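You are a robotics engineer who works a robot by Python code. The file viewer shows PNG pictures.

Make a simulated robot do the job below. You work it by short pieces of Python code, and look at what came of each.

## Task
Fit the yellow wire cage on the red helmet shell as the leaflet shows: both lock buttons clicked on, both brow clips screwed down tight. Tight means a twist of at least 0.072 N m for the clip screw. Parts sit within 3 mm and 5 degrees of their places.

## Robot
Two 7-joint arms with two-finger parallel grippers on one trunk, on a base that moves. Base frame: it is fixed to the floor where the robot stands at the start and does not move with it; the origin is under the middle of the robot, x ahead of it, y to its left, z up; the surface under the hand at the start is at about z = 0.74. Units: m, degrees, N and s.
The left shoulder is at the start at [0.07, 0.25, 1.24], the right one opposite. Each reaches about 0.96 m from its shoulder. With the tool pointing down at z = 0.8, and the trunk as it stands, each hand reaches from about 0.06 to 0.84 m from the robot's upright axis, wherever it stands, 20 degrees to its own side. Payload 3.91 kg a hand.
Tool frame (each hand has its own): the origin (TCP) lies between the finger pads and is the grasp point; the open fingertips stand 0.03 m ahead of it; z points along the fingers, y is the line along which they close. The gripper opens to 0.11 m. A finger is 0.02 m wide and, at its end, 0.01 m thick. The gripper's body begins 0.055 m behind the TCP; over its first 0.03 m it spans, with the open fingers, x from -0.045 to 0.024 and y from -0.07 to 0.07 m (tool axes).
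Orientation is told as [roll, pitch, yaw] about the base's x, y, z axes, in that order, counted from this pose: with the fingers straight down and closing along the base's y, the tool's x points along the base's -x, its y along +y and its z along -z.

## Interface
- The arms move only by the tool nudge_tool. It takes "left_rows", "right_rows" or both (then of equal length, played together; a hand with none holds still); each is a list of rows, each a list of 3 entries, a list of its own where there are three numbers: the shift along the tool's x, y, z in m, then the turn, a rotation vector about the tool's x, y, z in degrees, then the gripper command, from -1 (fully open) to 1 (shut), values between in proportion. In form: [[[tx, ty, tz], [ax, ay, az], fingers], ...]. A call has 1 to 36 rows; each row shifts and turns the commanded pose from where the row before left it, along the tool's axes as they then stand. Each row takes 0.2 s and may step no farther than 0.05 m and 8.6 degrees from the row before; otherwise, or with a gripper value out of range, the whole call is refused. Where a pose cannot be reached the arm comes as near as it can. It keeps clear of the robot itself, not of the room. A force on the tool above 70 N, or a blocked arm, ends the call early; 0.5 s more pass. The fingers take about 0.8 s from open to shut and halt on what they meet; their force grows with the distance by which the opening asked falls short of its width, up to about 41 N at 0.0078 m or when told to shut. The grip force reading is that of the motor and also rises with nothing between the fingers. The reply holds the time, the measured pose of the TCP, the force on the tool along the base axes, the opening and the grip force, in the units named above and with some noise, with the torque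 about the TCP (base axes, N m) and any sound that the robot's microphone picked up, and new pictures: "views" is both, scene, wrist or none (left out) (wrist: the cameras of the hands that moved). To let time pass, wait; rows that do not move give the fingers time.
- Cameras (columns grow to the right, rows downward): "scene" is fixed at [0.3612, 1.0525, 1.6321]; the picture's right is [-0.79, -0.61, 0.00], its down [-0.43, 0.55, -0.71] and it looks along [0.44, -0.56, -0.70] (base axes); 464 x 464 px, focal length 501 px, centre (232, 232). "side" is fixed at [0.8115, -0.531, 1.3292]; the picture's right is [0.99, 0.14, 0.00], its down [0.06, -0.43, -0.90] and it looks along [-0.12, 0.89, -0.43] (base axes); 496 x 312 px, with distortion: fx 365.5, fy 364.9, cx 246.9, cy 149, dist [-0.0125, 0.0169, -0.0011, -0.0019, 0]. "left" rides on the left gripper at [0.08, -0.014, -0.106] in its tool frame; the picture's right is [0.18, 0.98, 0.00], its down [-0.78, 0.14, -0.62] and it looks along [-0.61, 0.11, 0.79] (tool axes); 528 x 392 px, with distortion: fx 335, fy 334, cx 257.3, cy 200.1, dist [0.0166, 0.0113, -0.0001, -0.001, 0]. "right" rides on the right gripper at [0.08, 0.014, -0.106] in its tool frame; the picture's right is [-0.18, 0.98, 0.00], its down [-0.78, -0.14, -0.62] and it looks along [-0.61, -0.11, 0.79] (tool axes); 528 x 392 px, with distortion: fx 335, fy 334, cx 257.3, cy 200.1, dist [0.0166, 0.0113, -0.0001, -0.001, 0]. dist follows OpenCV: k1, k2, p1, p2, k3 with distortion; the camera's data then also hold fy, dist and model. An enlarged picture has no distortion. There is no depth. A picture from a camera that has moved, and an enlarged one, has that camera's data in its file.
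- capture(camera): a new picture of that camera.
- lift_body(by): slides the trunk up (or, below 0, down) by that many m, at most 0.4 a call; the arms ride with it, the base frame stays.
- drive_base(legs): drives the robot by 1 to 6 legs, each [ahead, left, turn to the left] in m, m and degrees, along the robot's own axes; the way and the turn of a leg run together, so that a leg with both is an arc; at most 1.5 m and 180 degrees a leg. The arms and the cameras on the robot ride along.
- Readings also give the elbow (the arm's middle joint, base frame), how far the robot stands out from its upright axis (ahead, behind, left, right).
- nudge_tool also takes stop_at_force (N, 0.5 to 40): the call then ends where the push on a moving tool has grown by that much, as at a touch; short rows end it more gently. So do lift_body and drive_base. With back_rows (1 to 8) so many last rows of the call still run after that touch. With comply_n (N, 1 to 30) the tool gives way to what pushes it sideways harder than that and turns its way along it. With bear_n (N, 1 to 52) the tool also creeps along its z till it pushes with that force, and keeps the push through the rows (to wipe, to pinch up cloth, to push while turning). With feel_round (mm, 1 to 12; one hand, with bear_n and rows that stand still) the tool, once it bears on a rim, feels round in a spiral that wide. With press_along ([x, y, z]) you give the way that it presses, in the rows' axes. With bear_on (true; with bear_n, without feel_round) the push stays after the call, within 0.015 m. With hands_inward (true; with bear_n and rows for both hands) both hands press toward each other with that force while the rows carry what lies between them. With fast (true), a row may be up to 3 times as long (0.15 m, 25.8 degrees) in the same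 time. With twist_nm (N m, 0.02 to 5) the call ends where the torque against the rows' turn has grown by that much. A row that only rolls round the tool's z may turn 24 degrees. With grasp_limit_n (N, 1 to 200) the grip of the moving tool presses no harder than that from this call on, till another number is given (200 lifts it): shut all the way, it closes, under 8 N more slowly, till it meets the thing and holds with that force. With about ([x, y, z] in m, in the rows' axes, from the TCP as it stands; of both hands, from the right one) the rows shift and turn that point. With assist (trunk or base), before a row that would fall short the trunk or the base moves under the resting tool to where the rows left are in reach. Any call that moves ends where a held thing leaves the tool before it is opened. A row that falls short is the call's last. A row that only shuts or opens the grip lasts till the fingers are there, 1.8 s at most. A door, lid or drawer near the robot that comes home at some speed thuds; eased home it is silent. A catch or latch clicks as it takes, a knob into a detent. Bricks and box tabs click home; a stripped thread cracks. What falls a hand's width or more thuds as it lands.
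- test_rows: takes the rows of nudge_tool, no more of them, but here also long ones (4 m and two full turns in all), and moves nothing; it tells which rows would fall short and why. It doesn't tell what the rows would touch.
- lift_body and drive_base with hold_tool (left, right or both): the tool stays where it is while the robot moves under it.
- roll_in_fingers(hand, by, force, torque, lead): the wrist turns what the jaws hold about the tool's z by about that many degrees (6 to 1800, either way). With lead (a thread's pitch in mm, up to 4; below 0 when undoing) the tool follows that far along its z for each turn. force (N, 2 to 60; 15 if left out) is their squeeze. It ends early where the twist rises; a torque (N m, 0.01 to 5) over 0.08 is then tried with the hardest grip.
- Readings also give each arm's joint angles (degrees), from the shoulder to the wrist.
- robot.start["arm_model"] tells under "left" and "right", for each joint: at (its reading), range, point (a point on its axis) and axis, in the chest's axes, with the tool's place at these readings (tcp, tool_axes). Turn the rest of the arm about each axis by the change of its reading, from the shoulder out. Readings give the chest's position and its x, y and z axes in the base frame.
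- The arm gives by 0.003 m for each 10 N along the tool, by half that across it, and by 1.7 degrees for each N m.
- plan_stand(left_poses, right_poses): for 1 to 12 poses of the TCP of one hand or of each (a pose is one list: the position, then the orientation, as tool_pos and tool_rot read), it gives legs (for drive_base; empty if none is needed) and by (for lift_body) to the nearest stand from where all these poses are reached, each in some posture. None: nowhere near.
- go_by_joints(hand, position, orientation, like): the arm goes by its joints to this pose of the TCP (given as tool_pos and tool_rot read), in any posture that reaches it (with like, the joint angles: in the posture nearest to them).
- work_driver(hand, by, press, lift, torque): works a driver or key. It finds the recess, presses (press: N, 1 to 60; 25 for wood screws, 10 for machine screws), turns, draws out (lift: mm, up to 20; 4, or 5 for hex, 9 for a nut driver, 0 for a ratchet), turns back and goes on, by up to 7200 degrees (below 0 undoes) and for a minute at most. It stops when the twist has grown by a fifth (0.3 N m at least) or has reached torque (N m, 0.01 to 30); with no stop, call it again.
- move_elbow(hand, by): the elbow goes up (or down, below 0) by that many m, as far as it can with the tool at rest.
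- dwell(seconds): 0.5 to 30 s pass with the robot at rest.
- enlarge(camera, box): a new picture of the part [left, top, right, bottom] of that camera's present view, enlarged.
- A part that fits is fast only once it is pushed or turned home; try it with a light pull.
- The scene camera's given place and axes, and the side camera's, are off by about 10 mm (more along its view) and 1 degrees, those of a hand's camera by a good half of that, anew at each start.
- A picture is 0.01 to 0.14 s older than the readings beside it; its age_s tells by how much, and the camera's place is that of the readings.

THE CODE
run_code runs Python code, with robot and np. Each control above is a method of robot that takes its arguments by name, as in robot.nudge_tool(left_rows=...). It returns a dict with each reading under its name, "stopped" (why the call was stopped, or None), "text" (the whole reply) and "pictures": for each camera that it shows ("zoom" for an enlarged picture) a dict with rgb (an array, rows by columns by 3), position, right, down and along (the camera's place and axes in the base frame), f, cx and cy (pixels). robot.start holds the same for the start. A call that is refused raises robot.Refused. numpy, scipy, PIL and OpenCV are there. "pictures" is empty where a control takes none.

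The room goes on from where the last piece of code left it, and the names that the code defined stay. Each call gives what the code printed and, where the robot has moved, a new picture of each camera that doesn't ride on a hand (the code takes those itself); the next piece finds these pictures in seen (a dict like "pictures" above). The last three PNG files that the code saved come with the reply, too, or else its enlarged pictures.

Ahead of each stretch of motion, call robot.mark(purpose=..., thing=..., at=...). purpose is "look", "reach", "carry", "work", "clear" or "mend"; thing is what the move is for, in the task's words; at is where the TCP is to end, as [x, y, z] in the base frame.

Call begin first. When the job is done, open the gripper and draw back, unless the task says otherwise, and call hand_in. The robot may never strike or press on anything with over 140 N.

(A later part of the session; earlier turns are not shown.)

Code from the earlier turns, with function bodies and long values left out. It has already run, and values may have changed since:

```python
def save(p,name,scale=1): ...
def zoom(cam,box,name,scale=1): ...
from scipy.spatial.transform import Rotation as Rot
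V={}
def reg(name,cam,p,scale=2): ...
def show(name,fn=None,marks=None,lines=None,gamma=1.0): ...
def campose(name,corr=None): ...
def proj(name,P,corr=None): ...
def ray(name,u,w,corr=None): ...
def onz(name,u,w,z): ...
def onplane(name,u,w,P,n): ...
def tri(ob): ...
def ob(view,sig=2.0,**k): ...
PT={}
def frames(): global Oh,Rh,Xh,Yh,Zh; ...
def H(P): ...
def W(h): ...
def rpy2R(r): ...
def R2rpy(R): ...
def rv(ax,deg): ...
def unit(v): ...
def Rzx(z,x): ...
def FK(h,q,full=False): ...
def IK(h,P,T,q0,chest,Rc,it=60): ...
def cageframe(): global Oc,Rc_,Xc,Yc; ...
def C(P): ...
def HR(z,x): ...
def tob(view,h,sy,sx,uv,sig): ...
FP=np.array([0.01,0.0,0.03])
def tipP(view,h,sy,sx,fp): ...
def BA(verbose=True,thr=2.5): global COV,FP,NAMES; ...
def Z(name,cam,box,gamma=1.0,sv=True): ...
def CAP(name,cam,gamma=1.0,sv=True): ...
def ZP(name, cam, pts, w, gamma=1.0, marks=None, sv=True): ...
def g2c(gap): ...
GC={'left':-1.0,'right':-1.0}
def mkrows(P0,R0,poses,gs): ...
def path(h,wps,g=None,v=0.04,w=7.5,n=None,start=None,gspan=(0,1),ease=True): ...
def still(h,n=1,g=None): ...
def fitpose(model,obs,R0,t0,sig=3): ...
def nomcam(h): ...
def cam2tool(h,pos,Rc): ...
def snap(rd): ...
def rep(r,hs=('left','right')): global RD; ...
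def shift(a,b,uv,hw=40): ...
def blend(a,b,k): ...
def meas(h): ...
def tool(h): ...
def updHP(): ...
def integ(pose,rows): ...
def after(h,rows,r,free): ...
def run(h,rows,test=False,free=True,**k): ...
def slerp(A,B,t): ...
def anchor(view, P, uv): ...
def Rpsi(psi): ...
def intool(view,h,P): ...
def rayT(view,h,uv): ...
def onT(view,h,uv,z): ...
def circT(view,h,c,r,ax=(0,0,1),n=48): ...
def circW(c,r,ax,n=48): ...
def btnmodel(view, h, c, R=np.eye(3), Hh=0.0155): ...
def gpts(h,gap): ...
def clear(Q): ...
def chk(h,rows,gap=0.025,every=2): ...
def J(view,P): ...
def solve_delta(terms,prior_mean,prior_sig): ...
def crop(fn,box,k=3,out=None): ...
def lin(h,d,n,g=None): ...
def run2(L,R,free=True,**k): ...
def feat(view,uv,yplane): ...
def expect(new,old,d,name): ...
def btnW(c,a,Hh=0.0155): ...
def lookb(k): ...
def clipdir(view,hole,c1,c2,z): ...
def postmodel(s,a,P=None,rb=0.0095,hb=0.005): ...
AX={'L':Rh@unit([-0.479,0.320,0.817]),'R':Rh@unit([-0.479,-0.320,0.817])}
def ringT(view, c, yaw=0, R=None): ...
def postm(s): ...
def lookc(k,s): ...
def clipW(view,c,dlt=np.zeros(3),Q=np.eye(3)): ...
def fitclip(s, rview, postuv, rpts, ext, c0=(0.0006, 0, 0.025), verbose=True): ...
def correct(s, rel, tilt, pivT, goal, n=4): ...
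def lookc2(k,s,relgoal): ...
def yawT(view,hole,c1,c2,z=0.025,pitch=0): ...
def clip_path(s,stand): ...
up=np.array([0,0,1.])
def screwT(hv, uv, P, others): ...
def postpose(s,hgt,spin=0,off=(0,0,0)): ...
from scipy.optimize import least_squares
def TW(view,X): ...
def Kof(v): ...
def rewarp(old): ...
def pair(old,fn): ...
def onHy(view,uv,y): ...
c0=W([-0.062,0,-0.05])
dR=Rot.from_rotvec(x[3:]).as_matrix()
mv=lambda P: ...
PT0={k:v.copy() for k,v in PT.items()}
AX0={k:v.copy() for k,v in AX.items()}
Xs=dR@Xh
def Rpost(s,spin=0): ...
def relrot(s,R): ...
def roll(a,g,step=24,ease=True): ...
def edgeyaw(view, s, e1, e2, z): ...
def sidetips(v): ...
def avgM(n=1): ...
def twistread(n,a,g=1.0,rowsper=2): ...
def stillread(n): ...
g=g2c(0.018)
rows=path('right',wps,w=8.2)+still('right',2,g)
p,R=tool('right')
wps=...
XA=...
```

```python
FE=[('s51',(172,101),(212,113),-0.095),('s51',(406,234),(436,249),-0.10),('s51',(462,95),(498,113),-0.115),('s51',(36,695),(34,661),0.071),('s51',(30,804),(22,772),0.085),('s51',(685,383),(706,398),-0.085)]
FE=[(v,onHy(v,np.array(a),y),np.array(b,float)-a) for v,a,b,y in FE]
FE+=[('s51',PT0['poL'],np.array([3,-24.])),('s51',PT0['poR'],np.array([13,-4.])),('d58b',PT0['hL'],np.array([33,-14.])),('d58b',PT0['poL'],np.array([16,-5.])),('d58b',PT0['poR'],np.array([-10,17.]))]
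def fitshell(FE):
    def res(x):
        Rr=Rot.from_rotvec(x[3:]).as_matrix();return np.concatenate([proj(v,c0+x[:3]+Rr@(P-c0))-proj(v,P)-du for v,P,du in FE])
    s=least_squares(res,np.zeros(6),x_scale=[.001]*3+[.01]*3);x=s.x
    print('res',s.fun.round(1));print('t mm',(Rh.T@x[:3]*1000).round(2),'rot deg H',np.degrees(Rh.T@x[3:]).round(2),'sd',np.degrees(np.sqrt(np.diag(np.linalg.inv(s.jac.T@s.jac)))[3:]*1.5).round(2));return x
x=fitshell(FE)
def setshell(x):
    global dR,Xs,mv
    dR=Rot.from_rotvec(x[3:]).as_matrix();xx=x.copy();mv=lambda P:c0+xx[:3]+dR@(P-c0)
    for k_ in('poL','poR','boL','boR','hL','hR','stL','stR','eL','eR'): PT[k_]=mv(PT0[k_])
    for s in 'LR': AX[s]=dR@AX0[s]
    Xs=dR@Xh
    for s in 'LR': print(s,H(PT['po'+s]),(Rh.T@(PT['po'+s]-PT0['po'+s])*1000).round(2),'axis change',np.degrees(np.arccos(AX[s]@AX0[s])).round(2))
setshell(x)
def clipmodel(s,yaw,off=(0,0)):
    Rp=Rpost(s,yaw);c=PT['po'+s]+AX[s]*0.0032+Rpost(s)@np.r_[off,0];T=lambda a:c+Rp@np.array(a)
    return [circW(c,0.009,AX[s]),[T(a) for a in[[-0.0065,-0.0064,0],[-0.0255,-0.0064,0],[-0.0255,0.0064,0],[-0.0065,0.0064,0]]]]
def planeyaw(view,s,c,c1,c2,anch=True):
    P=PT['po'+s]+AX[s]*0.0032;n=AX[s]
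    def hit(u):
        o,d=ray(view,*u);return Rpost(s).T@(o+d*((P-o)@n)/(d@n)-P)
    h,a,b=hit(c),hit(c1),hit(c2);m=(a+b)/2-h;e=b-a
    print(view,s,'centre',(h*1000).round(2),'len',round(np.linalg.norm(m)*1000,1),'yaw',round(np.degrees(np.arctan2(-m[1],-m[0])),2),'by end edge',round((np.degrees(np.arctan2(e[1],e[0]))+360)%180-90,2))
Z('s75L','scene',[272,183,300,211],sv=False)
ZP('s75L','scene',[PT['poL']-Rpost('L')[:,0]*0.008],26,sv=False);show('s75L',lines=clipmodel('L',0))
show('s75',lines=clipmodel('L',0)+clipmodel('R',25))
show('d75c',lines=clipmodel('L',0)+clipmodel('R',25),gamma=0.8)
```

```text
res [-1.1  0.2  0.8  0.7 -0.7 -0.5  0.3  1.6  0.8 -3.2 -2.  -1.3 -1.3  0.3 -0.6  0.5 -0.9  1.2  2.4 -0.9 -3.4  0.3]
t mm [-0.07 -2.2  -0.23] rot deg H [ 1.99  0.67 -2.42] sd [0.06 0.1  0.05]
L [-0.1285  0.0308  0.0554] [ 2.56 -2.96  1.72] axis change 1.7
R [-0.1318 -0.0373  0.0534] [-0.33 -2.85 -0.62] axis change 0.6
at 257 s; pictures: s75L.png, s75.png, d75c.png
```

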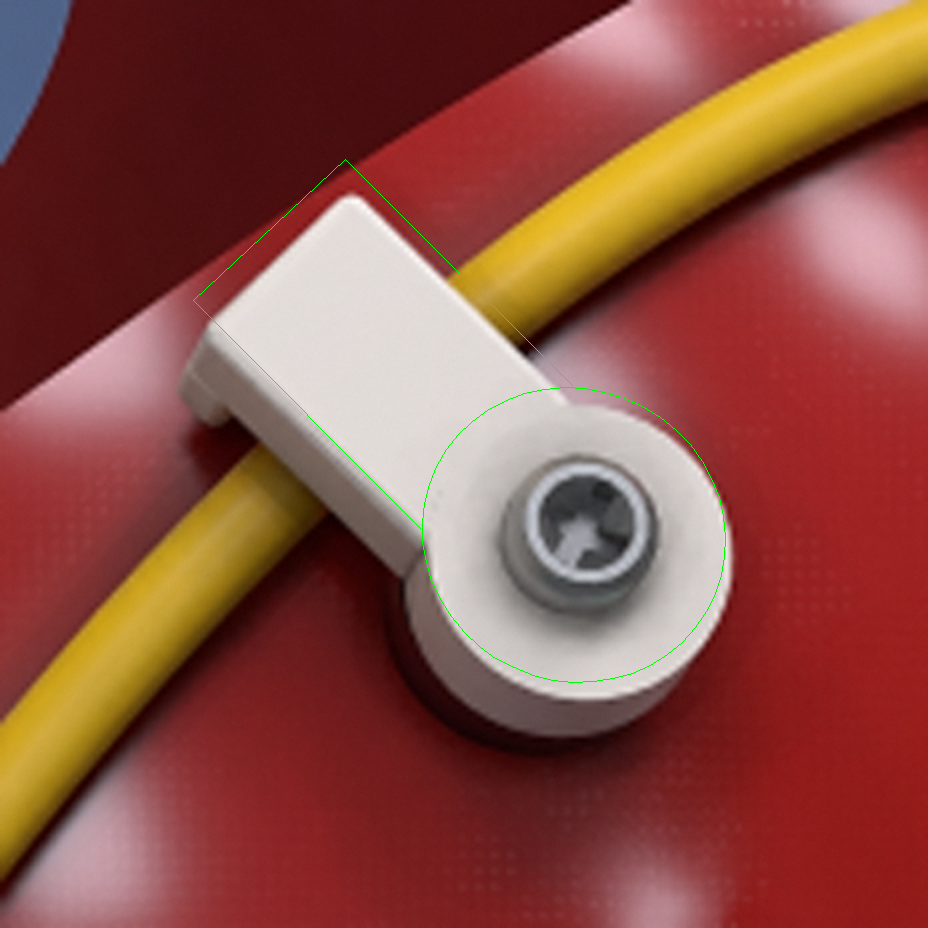

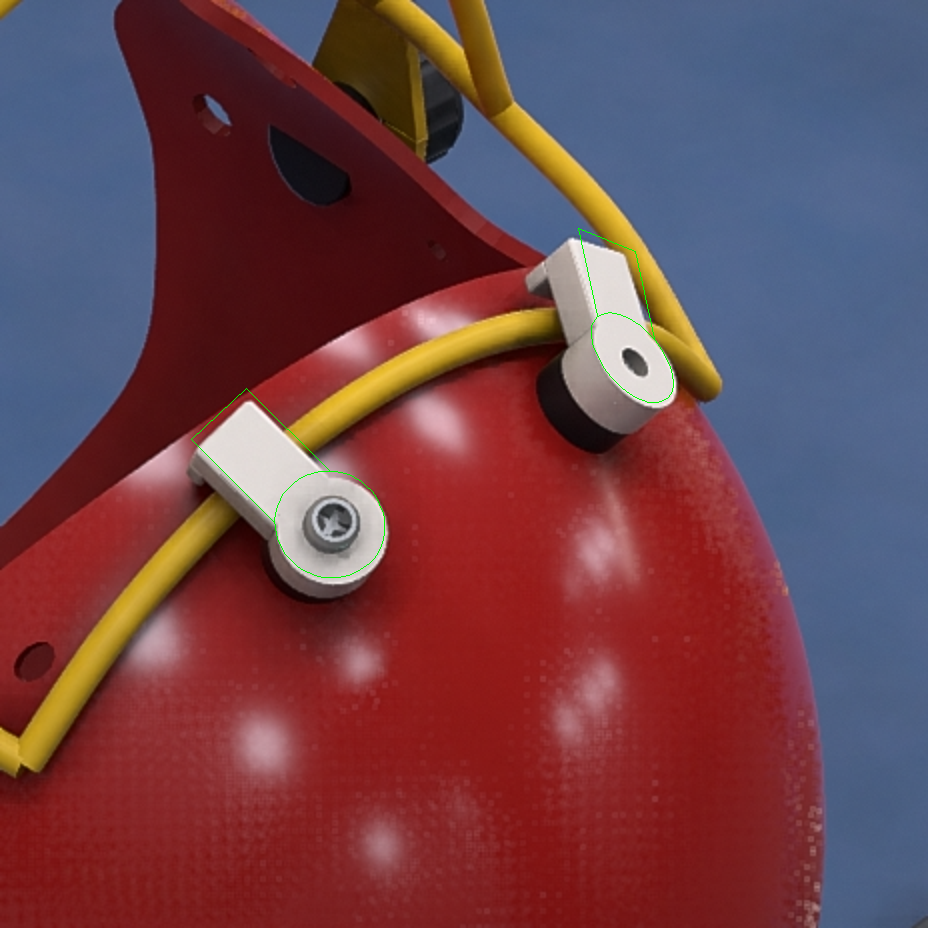

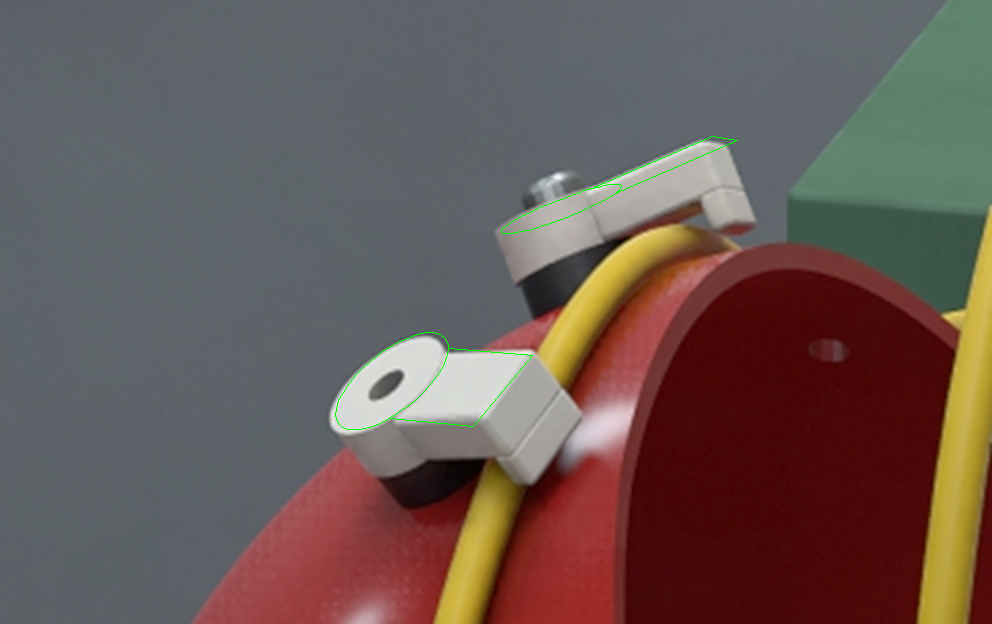

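```python
d=XA-np.array([0,0,0.0255]);R=tool('right')[1]
rows=lin('right',R@(d*[1,1,0.35]),1)+lin('right',R@(d*[0,0,0.65]),2)+still('right',1)+still('right',1,1.0)
r=run('right',rows,grasp_limit_n=6)
Z('r76_b','right',[245,150,295,187],gamma=0.7)
ZP('d76','side',[PT['scrA']],45,gamma=0.7)
ZP('s76b','scene',[PT['scrA']],30,gamma=0.7)
```

```text
t 258.9 stopped None
right H [-0.2013 -0.3541 -0.1686] read [-0.2028 -0.3526 -0.1694] rot [ -0.03   0.3  -10.1 ] 
  F_H [-0.9  -0.67 -1.  ] F_tool [ 0.89 -0.67  1.  ] M_tool [0.028 0.046 0.   ] gap 0.0084 grip 6.8 q [68.2, 42.1, -125.6, 103.4, -125.6, 48.9, -99.5]
  > left_mean force: [0.05, -0.01, -0.09]
  > right_mean force: [-0.23, -0.19, -0.05]
  > right joints allow a turn about the tool's z of: [330.0, -80.0]
  meas-cmd mm (H) [-0.67  0.47  1.68] deg [-0.09  0.29  0.07]
  now right [-0.2016 -0.3537 -0.17  ]
at 259 s; pictures: scene, side, r76_b.png, d76.png, s76b.png
```

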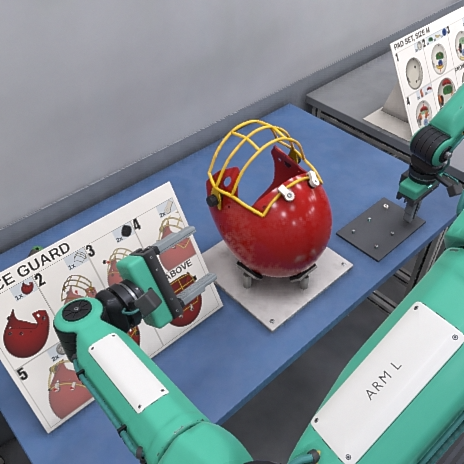

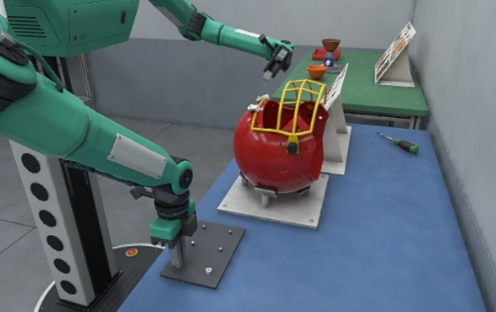

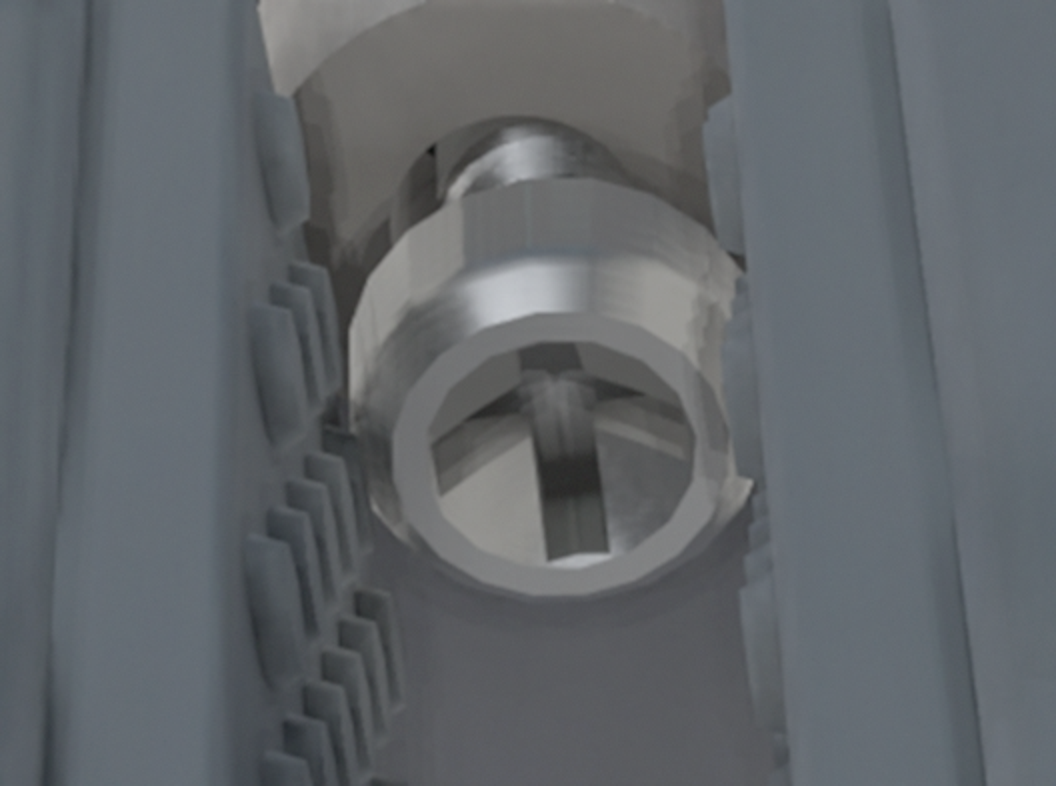

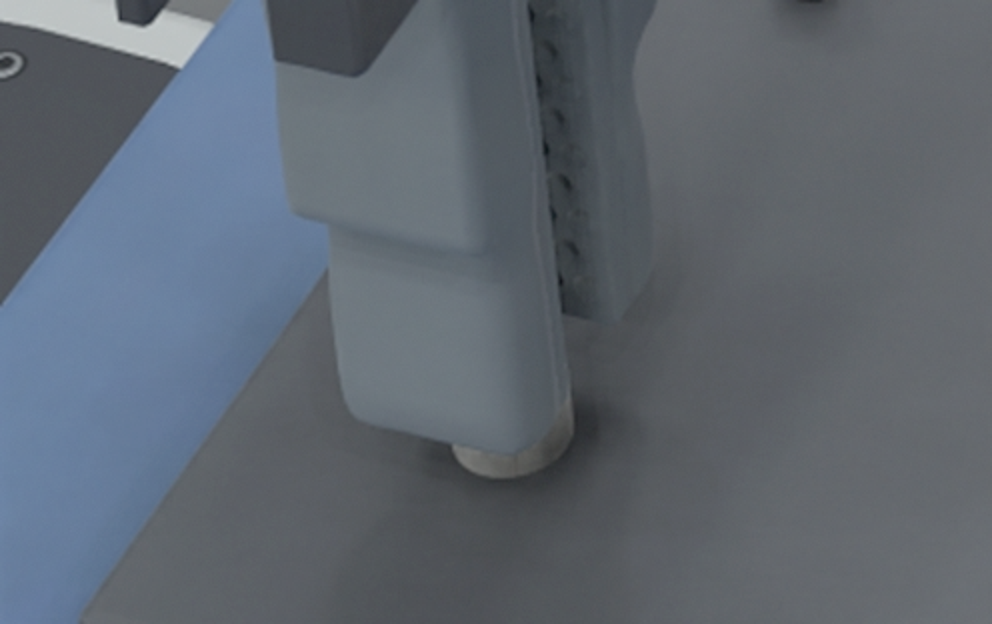

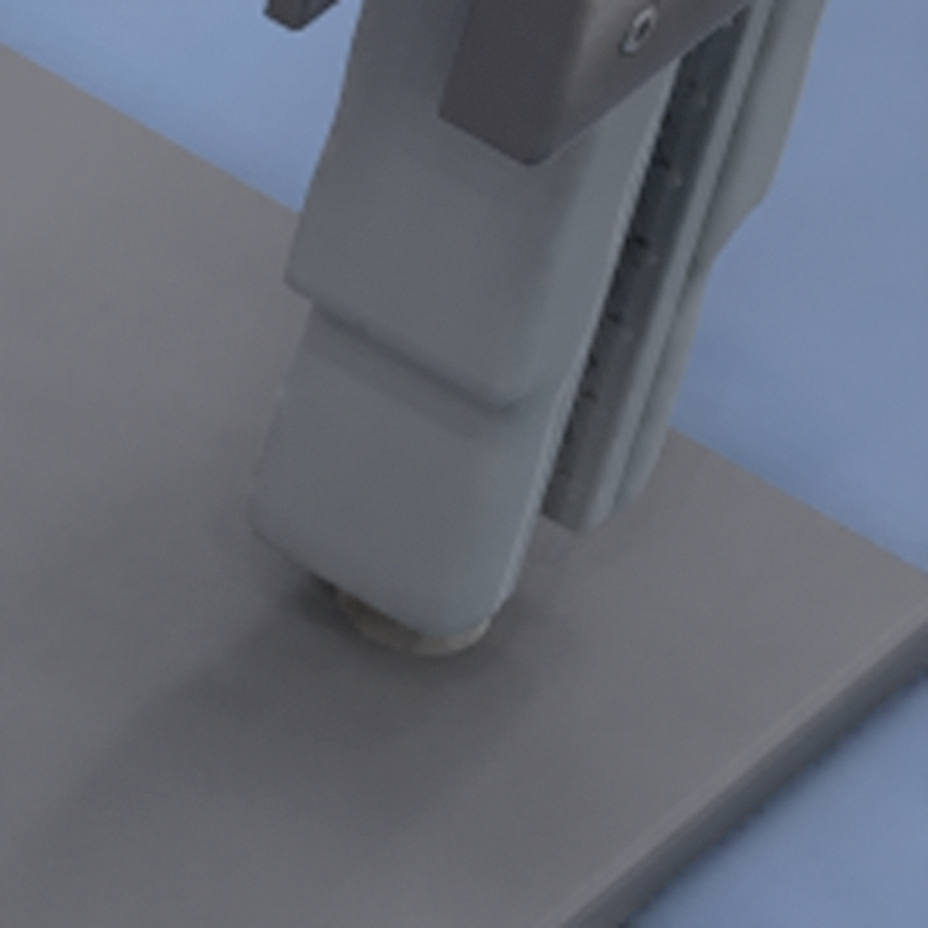

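```python
XA2=screwT('r76_b',(562,453),PT['scrA'],[('d76',1,-1,(611,324),'d50a',(487,218)),('s76b',-1,1,(579,534),'s50',(620.5,556.5))])
SP0=-75
Pe,Re=postpose('R',0.0032+0.0112+0.006,SP0,off=(XA2[0],0,0))
p,R=tool('right');st=(p+up*0.012,R)
wps=[(p+up*0.055,R),(W([-0.2,-0.26,0.01]),slerp(R,Re,0.35)),(W([-0.195,-0.13,0.115]),slerp(R,Re,0.8)),(Pe+AX['R']*0.03,Re),(Pe,Re)]
rows=lin('right',up*0.012,3)+path('right',wps,start=st)+still('right',2)
chk('right',rows,0.01);t=run('right',rows,test=True)
```

```text
sd [0.13 0.05 0.2 ]
  res [-1.3 -1.6]
  res [-1.8  8. ]
  res [11.2  6.1]
hand off mm [-0.59 -1.52 -1.89] screw in tool mm [-0.71  0.09 25.22]
0 [-0.202 -0.354 -0.166] hand: shell,cage,leaf,table [0.22  0.219 0.468 0.018] forearm [0.26  0.234 0.515 0.188] q [  63.   44. -117.  103. -126.   53. -104.]
2 [-0.202 -0.354 -0.158] hand: shell,cage,leaf,table [0.22  0.217 0.469 0.026] forearm [0.261 0.234 0.517 0.196] q [  56.   47. -107.  104. -128.   59. -108.]
4 [-0.202 -0.354 -0.119] hand: shell,cage,leaf,table [0.22  0.21  0.476 0.065] forearm [0.27  0.238 0.525 0.235] q [  55.   50. -101.  110. -127.   65. -110.]
6 [-0.201 -0.325 -0.054] hand: shell,cage,leaf,table [0.198 0.188 0.466 0.129] forearm [0.272 0.239 0.525 0.299] q [  57.   51.  -98.  120. -131.   71. -113.]
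8 [-0.2   -0.268  0.002] hand: shell,cage,leaf,table [0.168 0.154 0.44  0.184] forearm [0.26  0.233 0.507 0.352] q [  61.   46.  -97.  126. -134.   78. -114.]
10 [-0.2   -0.217  0.057] hand: shell,cage,leaf,table [0.147 0.137 0.422 0.238] forearm [0.266 0.249 0.502 0.401] q [  68.   40.  -98.  131. -136.   81. -117.]
12 [-0.198 -0.162  0.104] hand: shell,cage,leaf,table [0.119 0.11  0.389 0.285] forearm [0.275 0.268 0.499 0.439] q [  75.   32.  -99.  133. -136.   82. -120.]
14 [-0.188 -0.1    0.117] hand: shell,cage,leaf,table [0.083 0.088 0.342 0.297] forearm [0.255 0.255 0.473 0.442] q [  79.   23. -102.  129. -140.   78. -125.]
16 [-0.163 -0.058  0.108] hand: shell,cage,leaf,table [0.046 0.066 0.292 0.288] forearm [0.22  0.221 0.435 0.426] q [  79.   19. -104.  123. -144.   72. -131.]
18 [-0.156 -0.054  0.094] hand: shell,cage,leaf,table [0.03  0.052 0.281 0.274] forearm [0.204 0.207 0.422 0.412] q [  78.   19. -105.  121. -145.   71. -132.]
19 [-0.156 -0.054  0.094] hand: shell,cage,leaf,table [0.03  0.052 0.281 0.274] forearm [0.204 0.207 0.422 0.412] q [  78.   19. -104.  121. -145.   71. -132.]
20 rows; test: every row is in reach
at 259 s; pictures: scene, side
```

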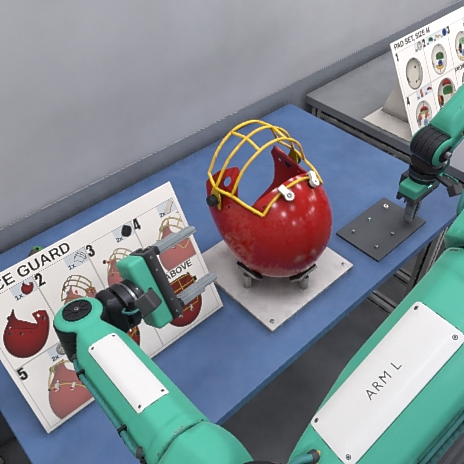

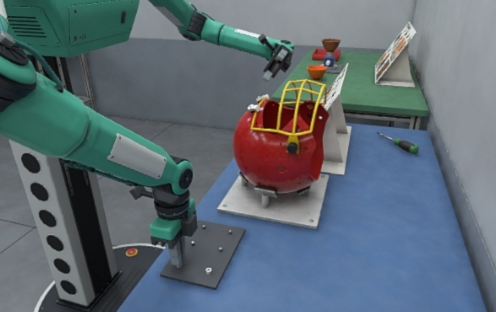

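```python
robot.mark(purpose='carry',thing='clip screw',at=[float(x) for x in postpose('R',0.006)[0]])
rows=still('right',1)+rows
r=run('right',rows,grasp_limit_n=20)
Z('r77_b','right',[245,132,299,172],gamma=0.8)
ZP('l77_b','left',[PT['poR']+AX['R']*0.008],50,gamma=0.8)
ZP('s77b','scene',[PT['poR']+AX['R']*0.008],22,gamma=0.8)
print(relrot('R',V['r77_b']['hands']['right'][1]))
```

```text
t 263.3 stopped None
right H [-0.1556 -0.0543  0.0943] read [-0.1561 -0.0535  0.0954] rot [-21.02 -29.59  61.75] 
  F_H [ 0.04 -0.2   0.3 ] F_tool [ 0.01 -0.21 -0.29] M_tool [0.016 0.005 0.038] gap 0.0083 grip 19.3 q [91.9, 13.7, -117.6, 121.7, -143.1, 63.0, -118.2]
  > left_mean force: [0.04, -0.06, 0.16]
  > right_mean force: [-0.16, 0.5, -0.25]
  > right joints allow a turn about the tool's z of: [340.0, -100.0]
  meas-cmd mm (H) [0.48 0.46 0.98] deg [-0.02 -0.04 -0.23]
  now right [-0.1562 -0.0542  0.0943]
(np.float64(-74.85661589990772), array([-0.08, -0.09]))
at 263 s; pictures: scene, side, r77_b.png, l77_b.png, s77b.png
```

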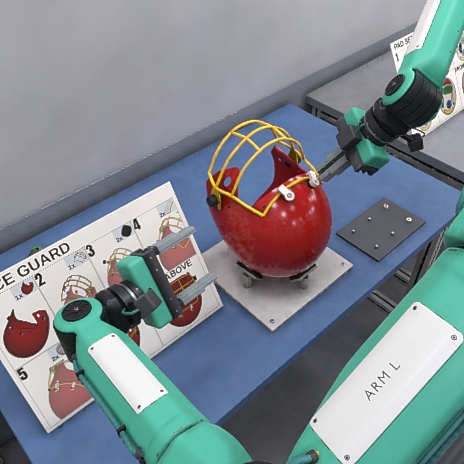

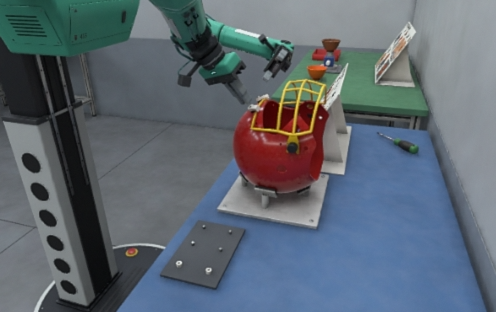

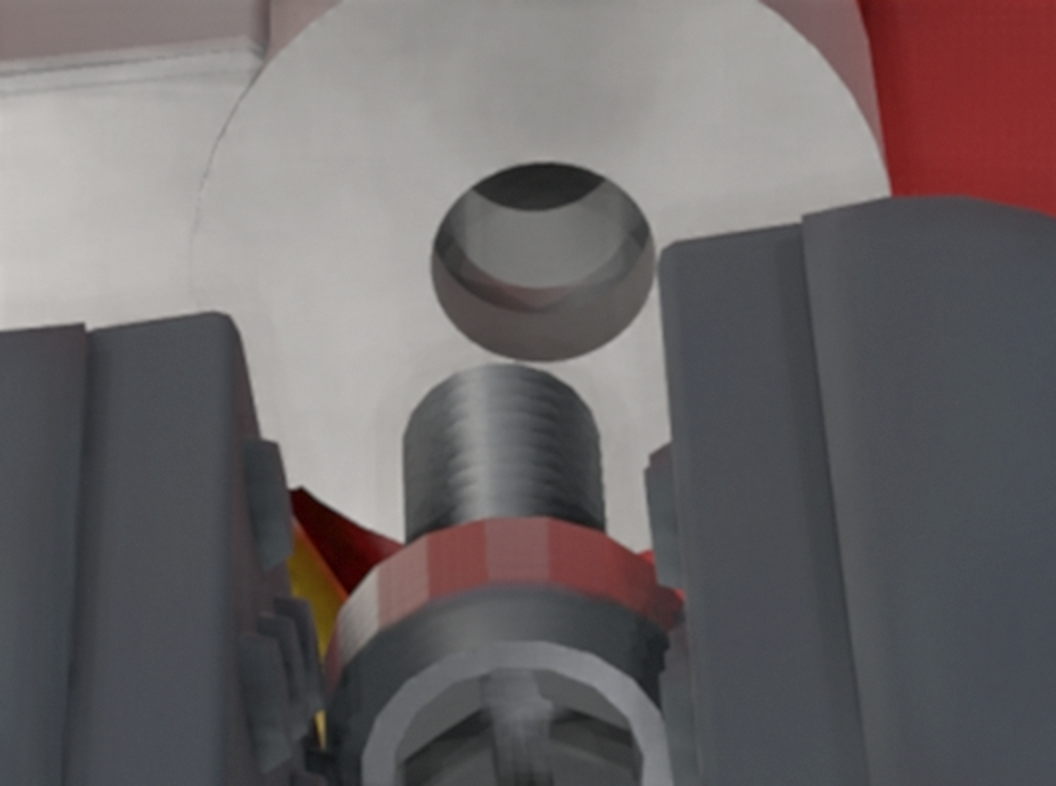

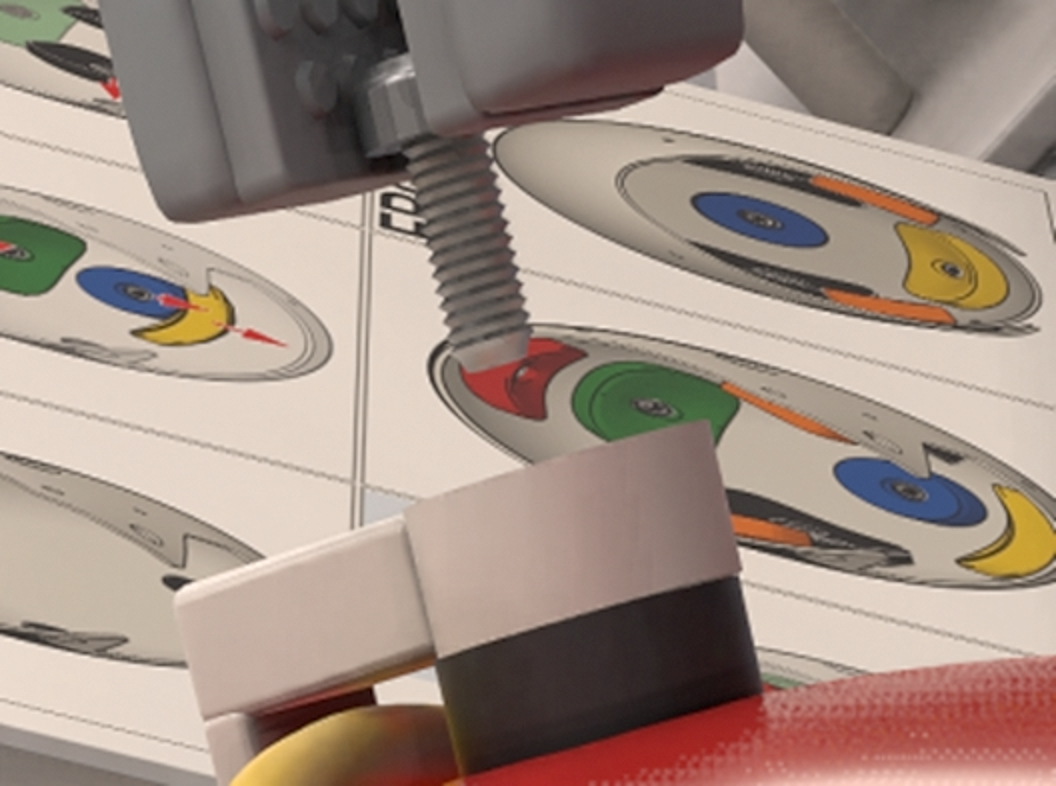

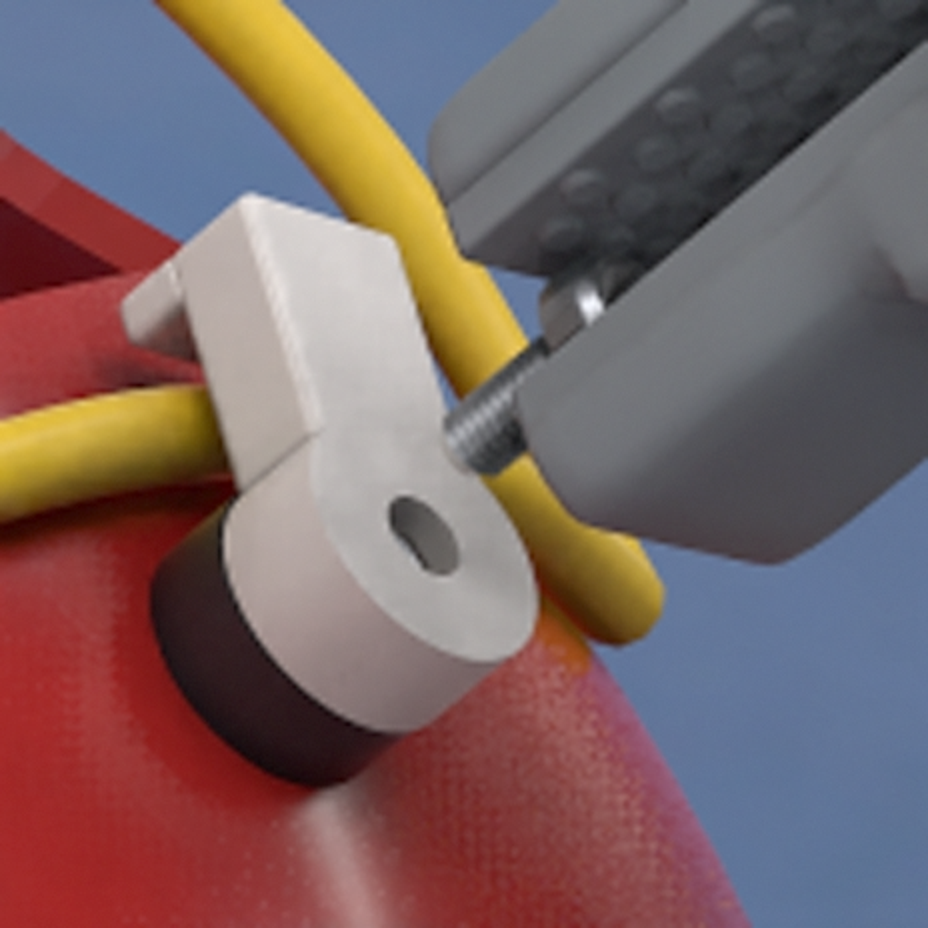

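```python
def relfit(terms,X0):
    A=[];b=[]
    for v,du,sig in terms:
        p,R,g=V[v]['hands']['right'];A.append(J(v,TW(v,X0))@R/1000/sig);b.append(np.array(du,float)/sig)
    A=np.vstack(A);b=np.concatenate(b);x=np.linalg.lstsq(A,b,rcond=None)[0];print('rel mm',x.round(2),'res',(A@x-b).round(1),'sd',np.sqrt(np.diag(np.linalg.inv(A.T@A))).round(2));return x/1000
print('head',[(onT('r77_b','right',(519,780),z)*1000).round(2) for z in (0.0247,0.0252,0.0257)])
print('shank end',[(onT('r77_b','right',(502,451),z)*1000).round(2) for z in (0.0395,0.040,0.0405)])
print('hole',[(onT('r77_b','right',(543,261),z)*1000).round(2) for z in (0.046,0.047,0.048)])
print('screw dir by left cam',(lambda Jm:np.degrees(np.arctan2(*Jm[:,2])))(J('l77_b',TW('l77_b',[0,0,0.035]))@V['l77_b']['hands']['right'][1]),np.degrees(np.arctan2(46,226)))
rel=relfit([('r77_b',(543-501.5,261-440),4),('l77_b',(556-494,467.5-366),3),('s77b',(424-462,535-445),4)],[0,0,0.043])
```

```text
head [array([-0.63,  0.06, 24.7 ]), array([-0.95,  0.02, 25.2 ]), array([-1.28, -0.01, 25.7 ])]
shank end [array([-0.51,  0.03, 39.5 ]), array([-0.8,  0. , 40. ]), array([-1.09, -0.03, 40.5 ])]
hole [array([ 1.04,  1.47, 46.  ]), array([ 0.5 ,  1.42, 47.  ]), array([-0.04,  1.37, 48.  ])]
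screw dir by left cam 13.113447917049584 11.504815326258816
rel mm [1.58 1.52 5.97] res [ 0.9 -0.4  0.3  0.4 -0.5 -2.7] sd [0.11 0.09 0.12]
at 263 s; pictures: none, as the robot has not moved
```

```python
R=tool('right')[1]
r=run('right',lin('right',R@np.array([0.00145,0.00142,0.0044]),3)+still('right',1))
Z('r78_b','right',[245,132,299,172],gamma=0.8)
ZP('l78_b','left',[PT['poR']+AX['R']*0.008],50,gamma=0.8)
ZP('s78b','scene',[PT['poR']+AX['R']*0.008],22,gamma=0.8)
```

```text
t 264.4 stopped None
right H [-0.1547 -0.0533  0.0885] read [-0.1573 -0.0536  0.0896] rot [-21.04 -29.56  61.77] 
  F_H [ 0.25 -0.26  0.2 ] F_tool [ 0.05 -0.39 -0.13] M_tool [-0.03   0.028 -0.041] gap 0.0083 grip 18.7 q [91.4, 13.5, -117.9, 121.3, -143.8, 62.9, -118.0]
  > right joints allow a turn about the tool's z of: [340.0, -100.0]
  meas-cmd mm (H) [-0.38 -0.16 -0.45] deg [-0.03 -0.03 -0.14]
  now right [-0.1558 -0.0534  0.0894]
at 264 s; pictures: scene, side, r78_b.png, l78_b.png, s78b.png
```

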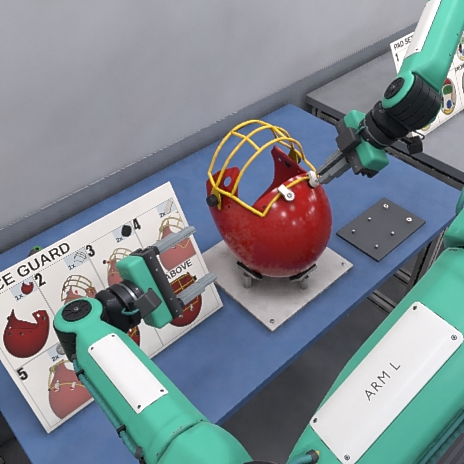

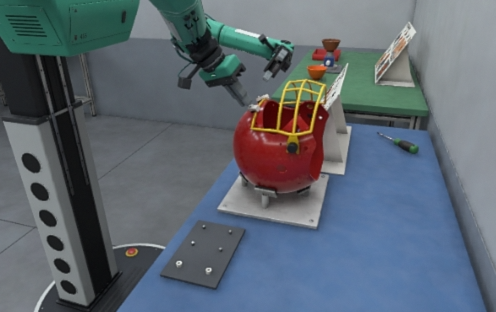

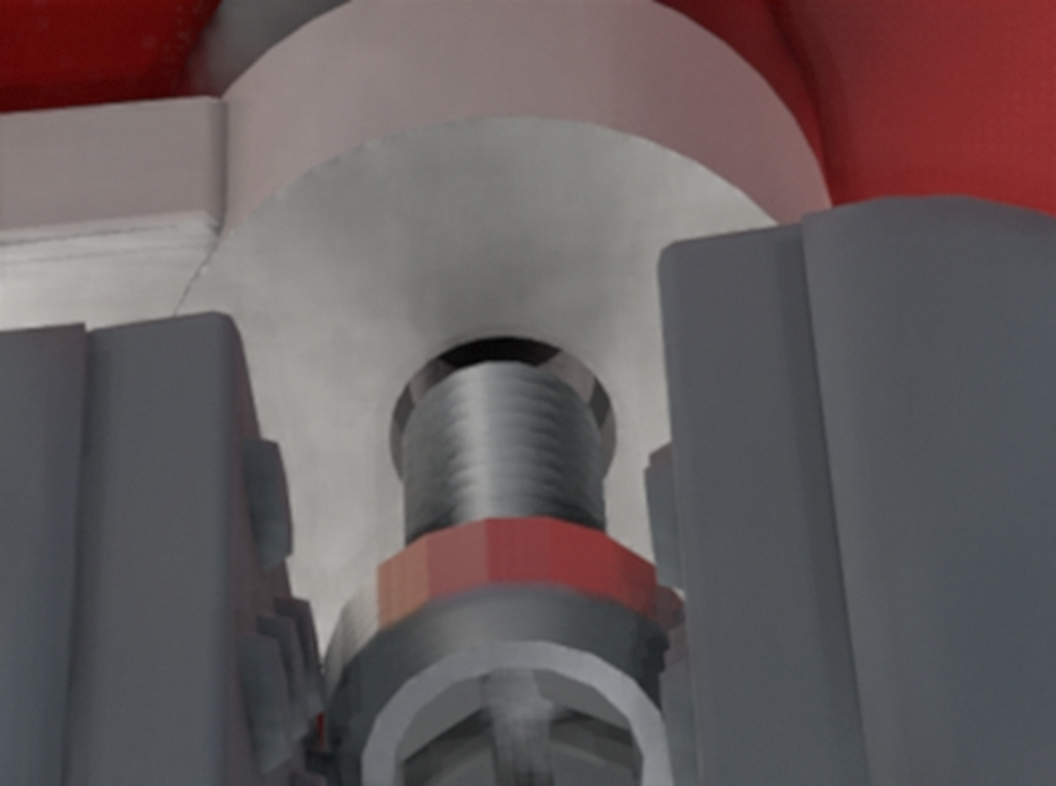

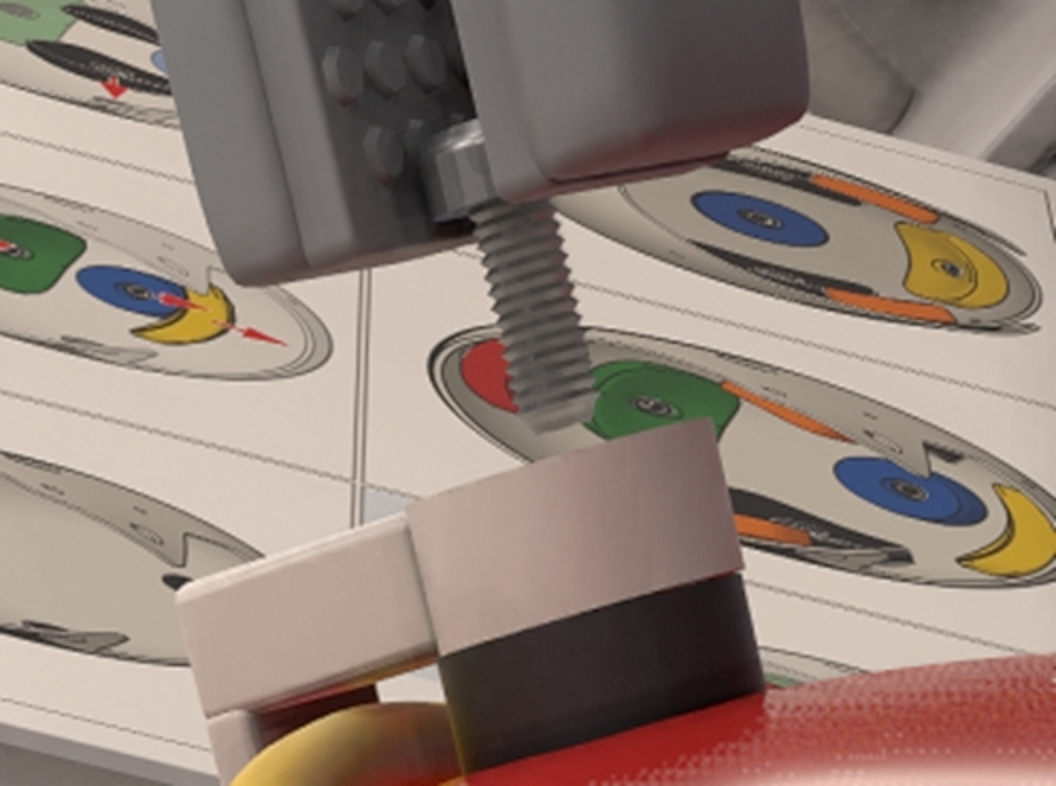

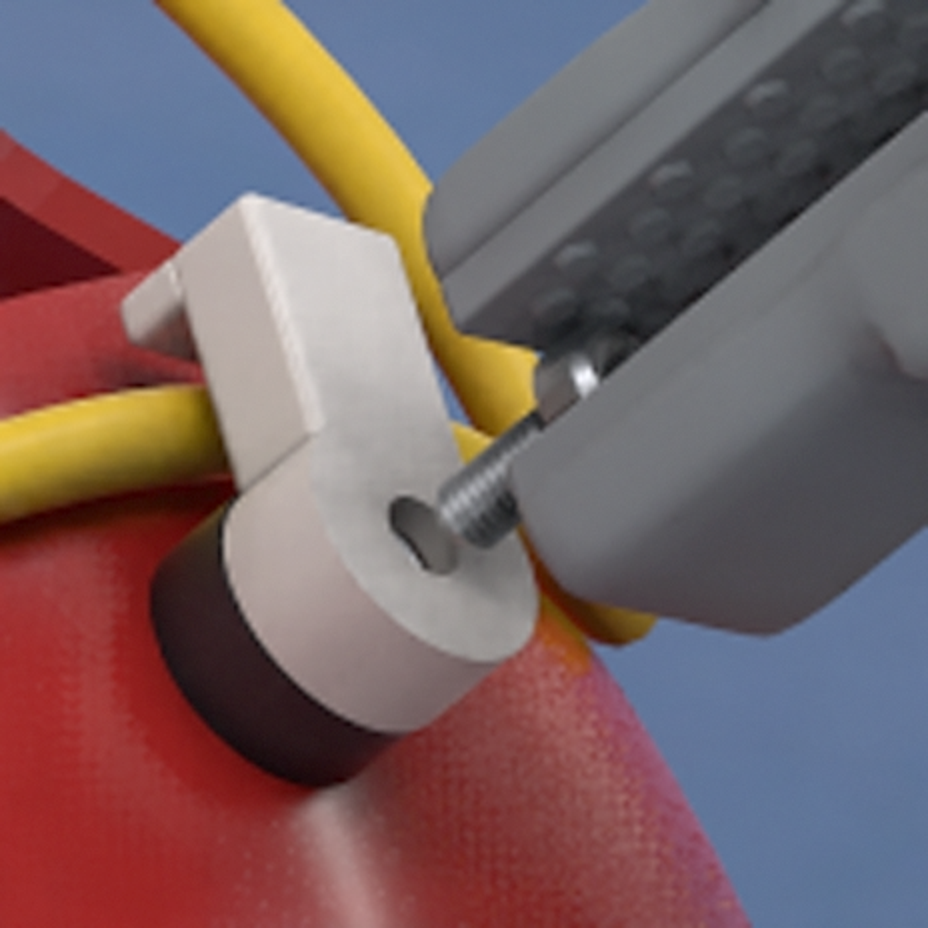

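```python
rel=relfit([('r78_b',(503-501.5,436-440),3),('l78_b',(560-559,464.5-427),3),('s78b',(424-455,535-520),5)],[0,0,0.042])
R=tool('right')[1];p78=tool('right')[0].copy()
lat=np.array([rel[0]-0.0001,rel[1],0.0006])
n=9;dep=rel[2]+0.0084-0.0006+0.0006
rows=lin('right',R@lat,1)+lin('right',R@np.array([0,0,dep]),n)
r=run('right',rows,stop_at_force=3,free=False)
print('went',(R.T@(meas('right')[0]-p78)*1000).round(2))
Z('r79_b','right',[235,122,309,177],gamma=0.8)
ZP('l79_b','left',[PT['poR']+AX['R']*0.008],50,gamma=0.8)
```

```text
rel mm [-0.93 -0.04  1.88] res [ 0.3 -0.3 -0.7 -0.1 -0.1 -0.2] sd [0.1  0.07 0.13]
t 267.1 stopped stopped in row 10 (right hand): the force on the tool changed by as much as was asked; the commanded pose now lies on the row's line, as far along as the tool got
right H [-0.15   -0.0494  0.0811] read [-0.1508 -0.0486  0.0816] rot [-21.06 -29.63  61.73] 
  F_H [ 2.19  0.8  -0.1 ] F_tool [-1.2  -1.43  1.41] M_tool [ 0.019 -0.05   0.02 ] gap 0.0083 grip 18.5 q [90.6, 13.0, -118.2, 119.7, -144.3, 62.3, -118.2]
  > right joints allow a turn about the tool's z of: [340.0, -100.0]
  > stopped in row 10 (right hand): the force on the tool changed by as much as was asked; the commanded pose now lies on the row's line, as far along as the tool got
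  now right [-0.1504 -0.049   0.0814]
went [-1.1   0.05 10.53]
at 267 s; pictures: scene, side, r79_b.png, l79_b.png
```

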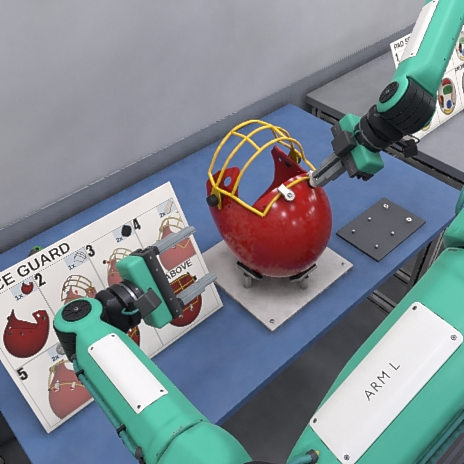

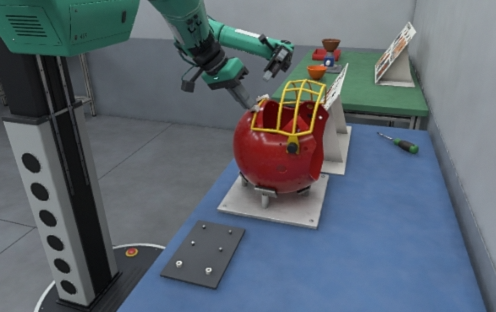

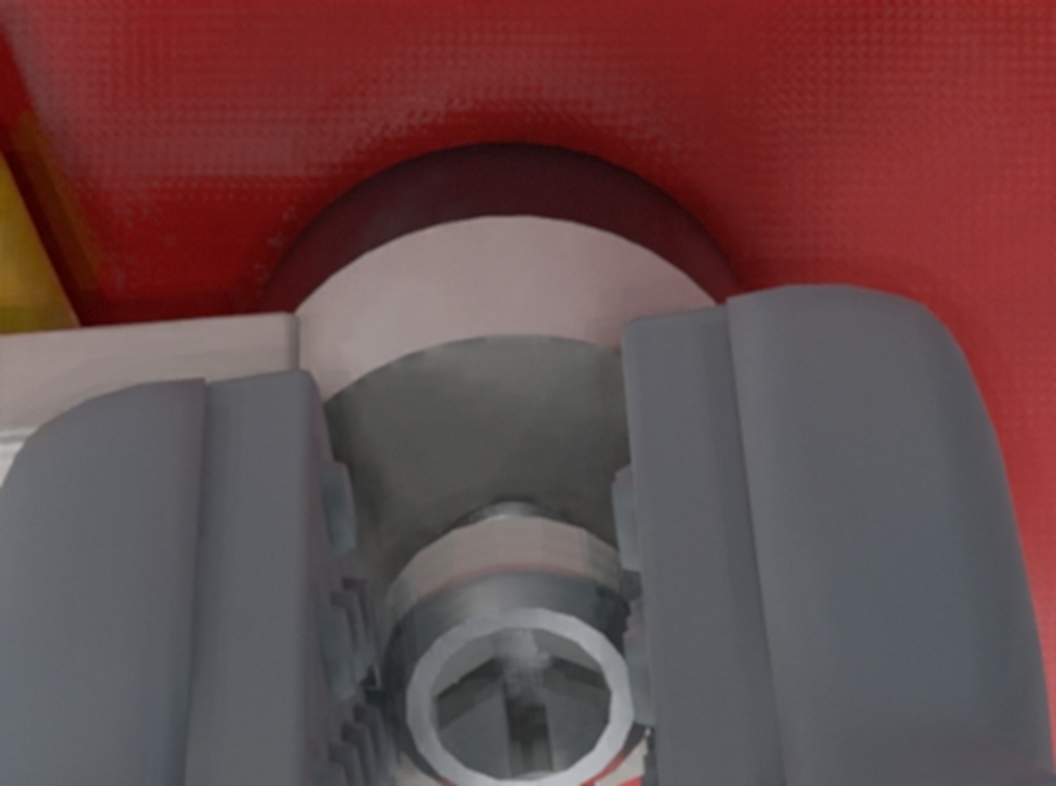

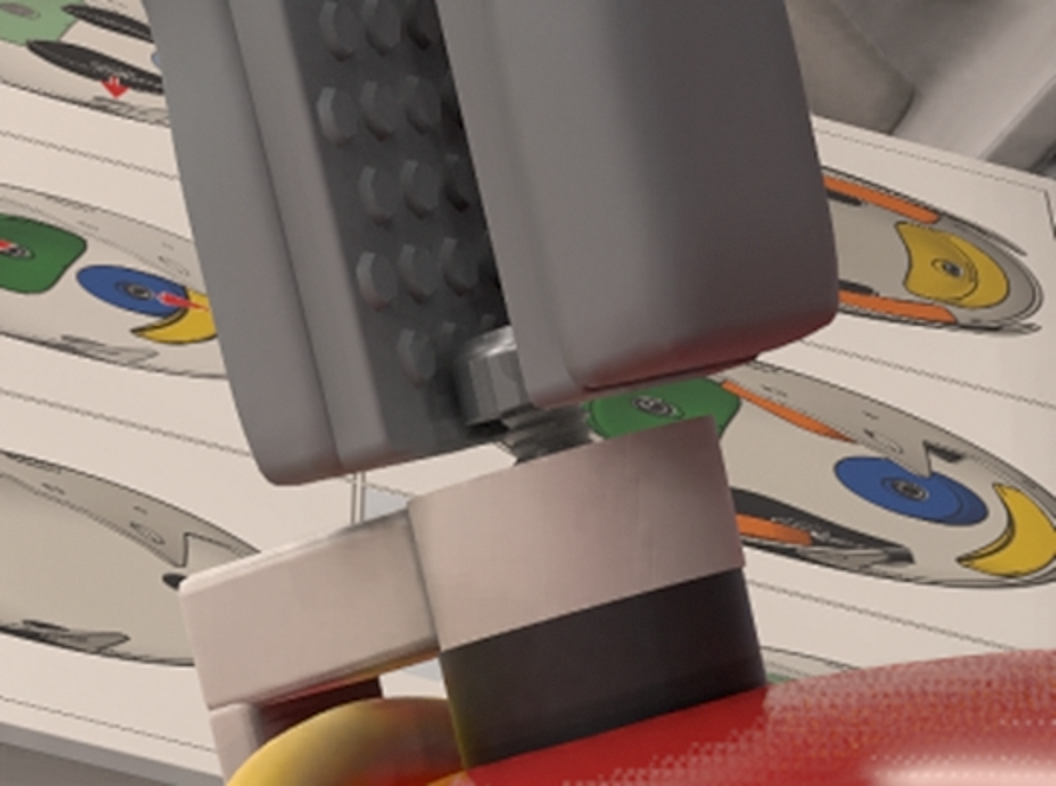

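```python
robot.mark(purpose='work',thing='clip screw of the right brow clip',at=[float(x) for x in postpose('R',0.004)[0]])
rows=[[[-0.0002,-0.00025,0],[0,0,0],1.0]]+roll(320,1.0,step=18)+still('right',2,1.0)
r=run('right',rows,bear_n=2.0,about=[-0.00095,0,0.03],twist_nm=0.08)
R=tool('right')[1];Ft=R.T@np.array(r['right_mean force']) if 'right_mean force' in r else None;print('mean F tool',Ft,relrot('R',R))
Z('r80_b','right',[215,110,325,192],gamma=0.8)
ZP('l80_b','left',[PT['poR']+AX['R']*0.008],50,gamma=0.8)
ZP('s80','scene',[PT0['poL'],PT0['poR']],80)
```

```text
t 271.7 stopped None
right H [-0.1485 -0.0497  0.0812] read [-0.1485 -0.0486  0.0822] rot [-34.38 -10.23  99.34] 
  F_H [ 0.05 -1.41  0.2 ] F_tool [ 1.29  0.1  -0.6 ] M_tool [ 0.056 -0.003 -0.022] gap 0.0083 grip 19.4 q [31.4, 12.3, -60.6, 119.3, -164.8, 91.4, 143.9]
  > left_mean force: [0.27, -0.32, 0.28]
  > right_mean force: [-0.39, -0.23, 2.53]
  > right joints allow a turn about the tool's z of: [20.0, -360.0]
  now right [-0.1485 -0.0491  0.0817]
mean F tool [-0.2879 -1.0722 -2.3181] (np.float64(-114.91583339375222), array([ 0.01, -0.13]))
at 272 s; pictures: scene, side, r80_b.png, l80_b.png, s80.png
```

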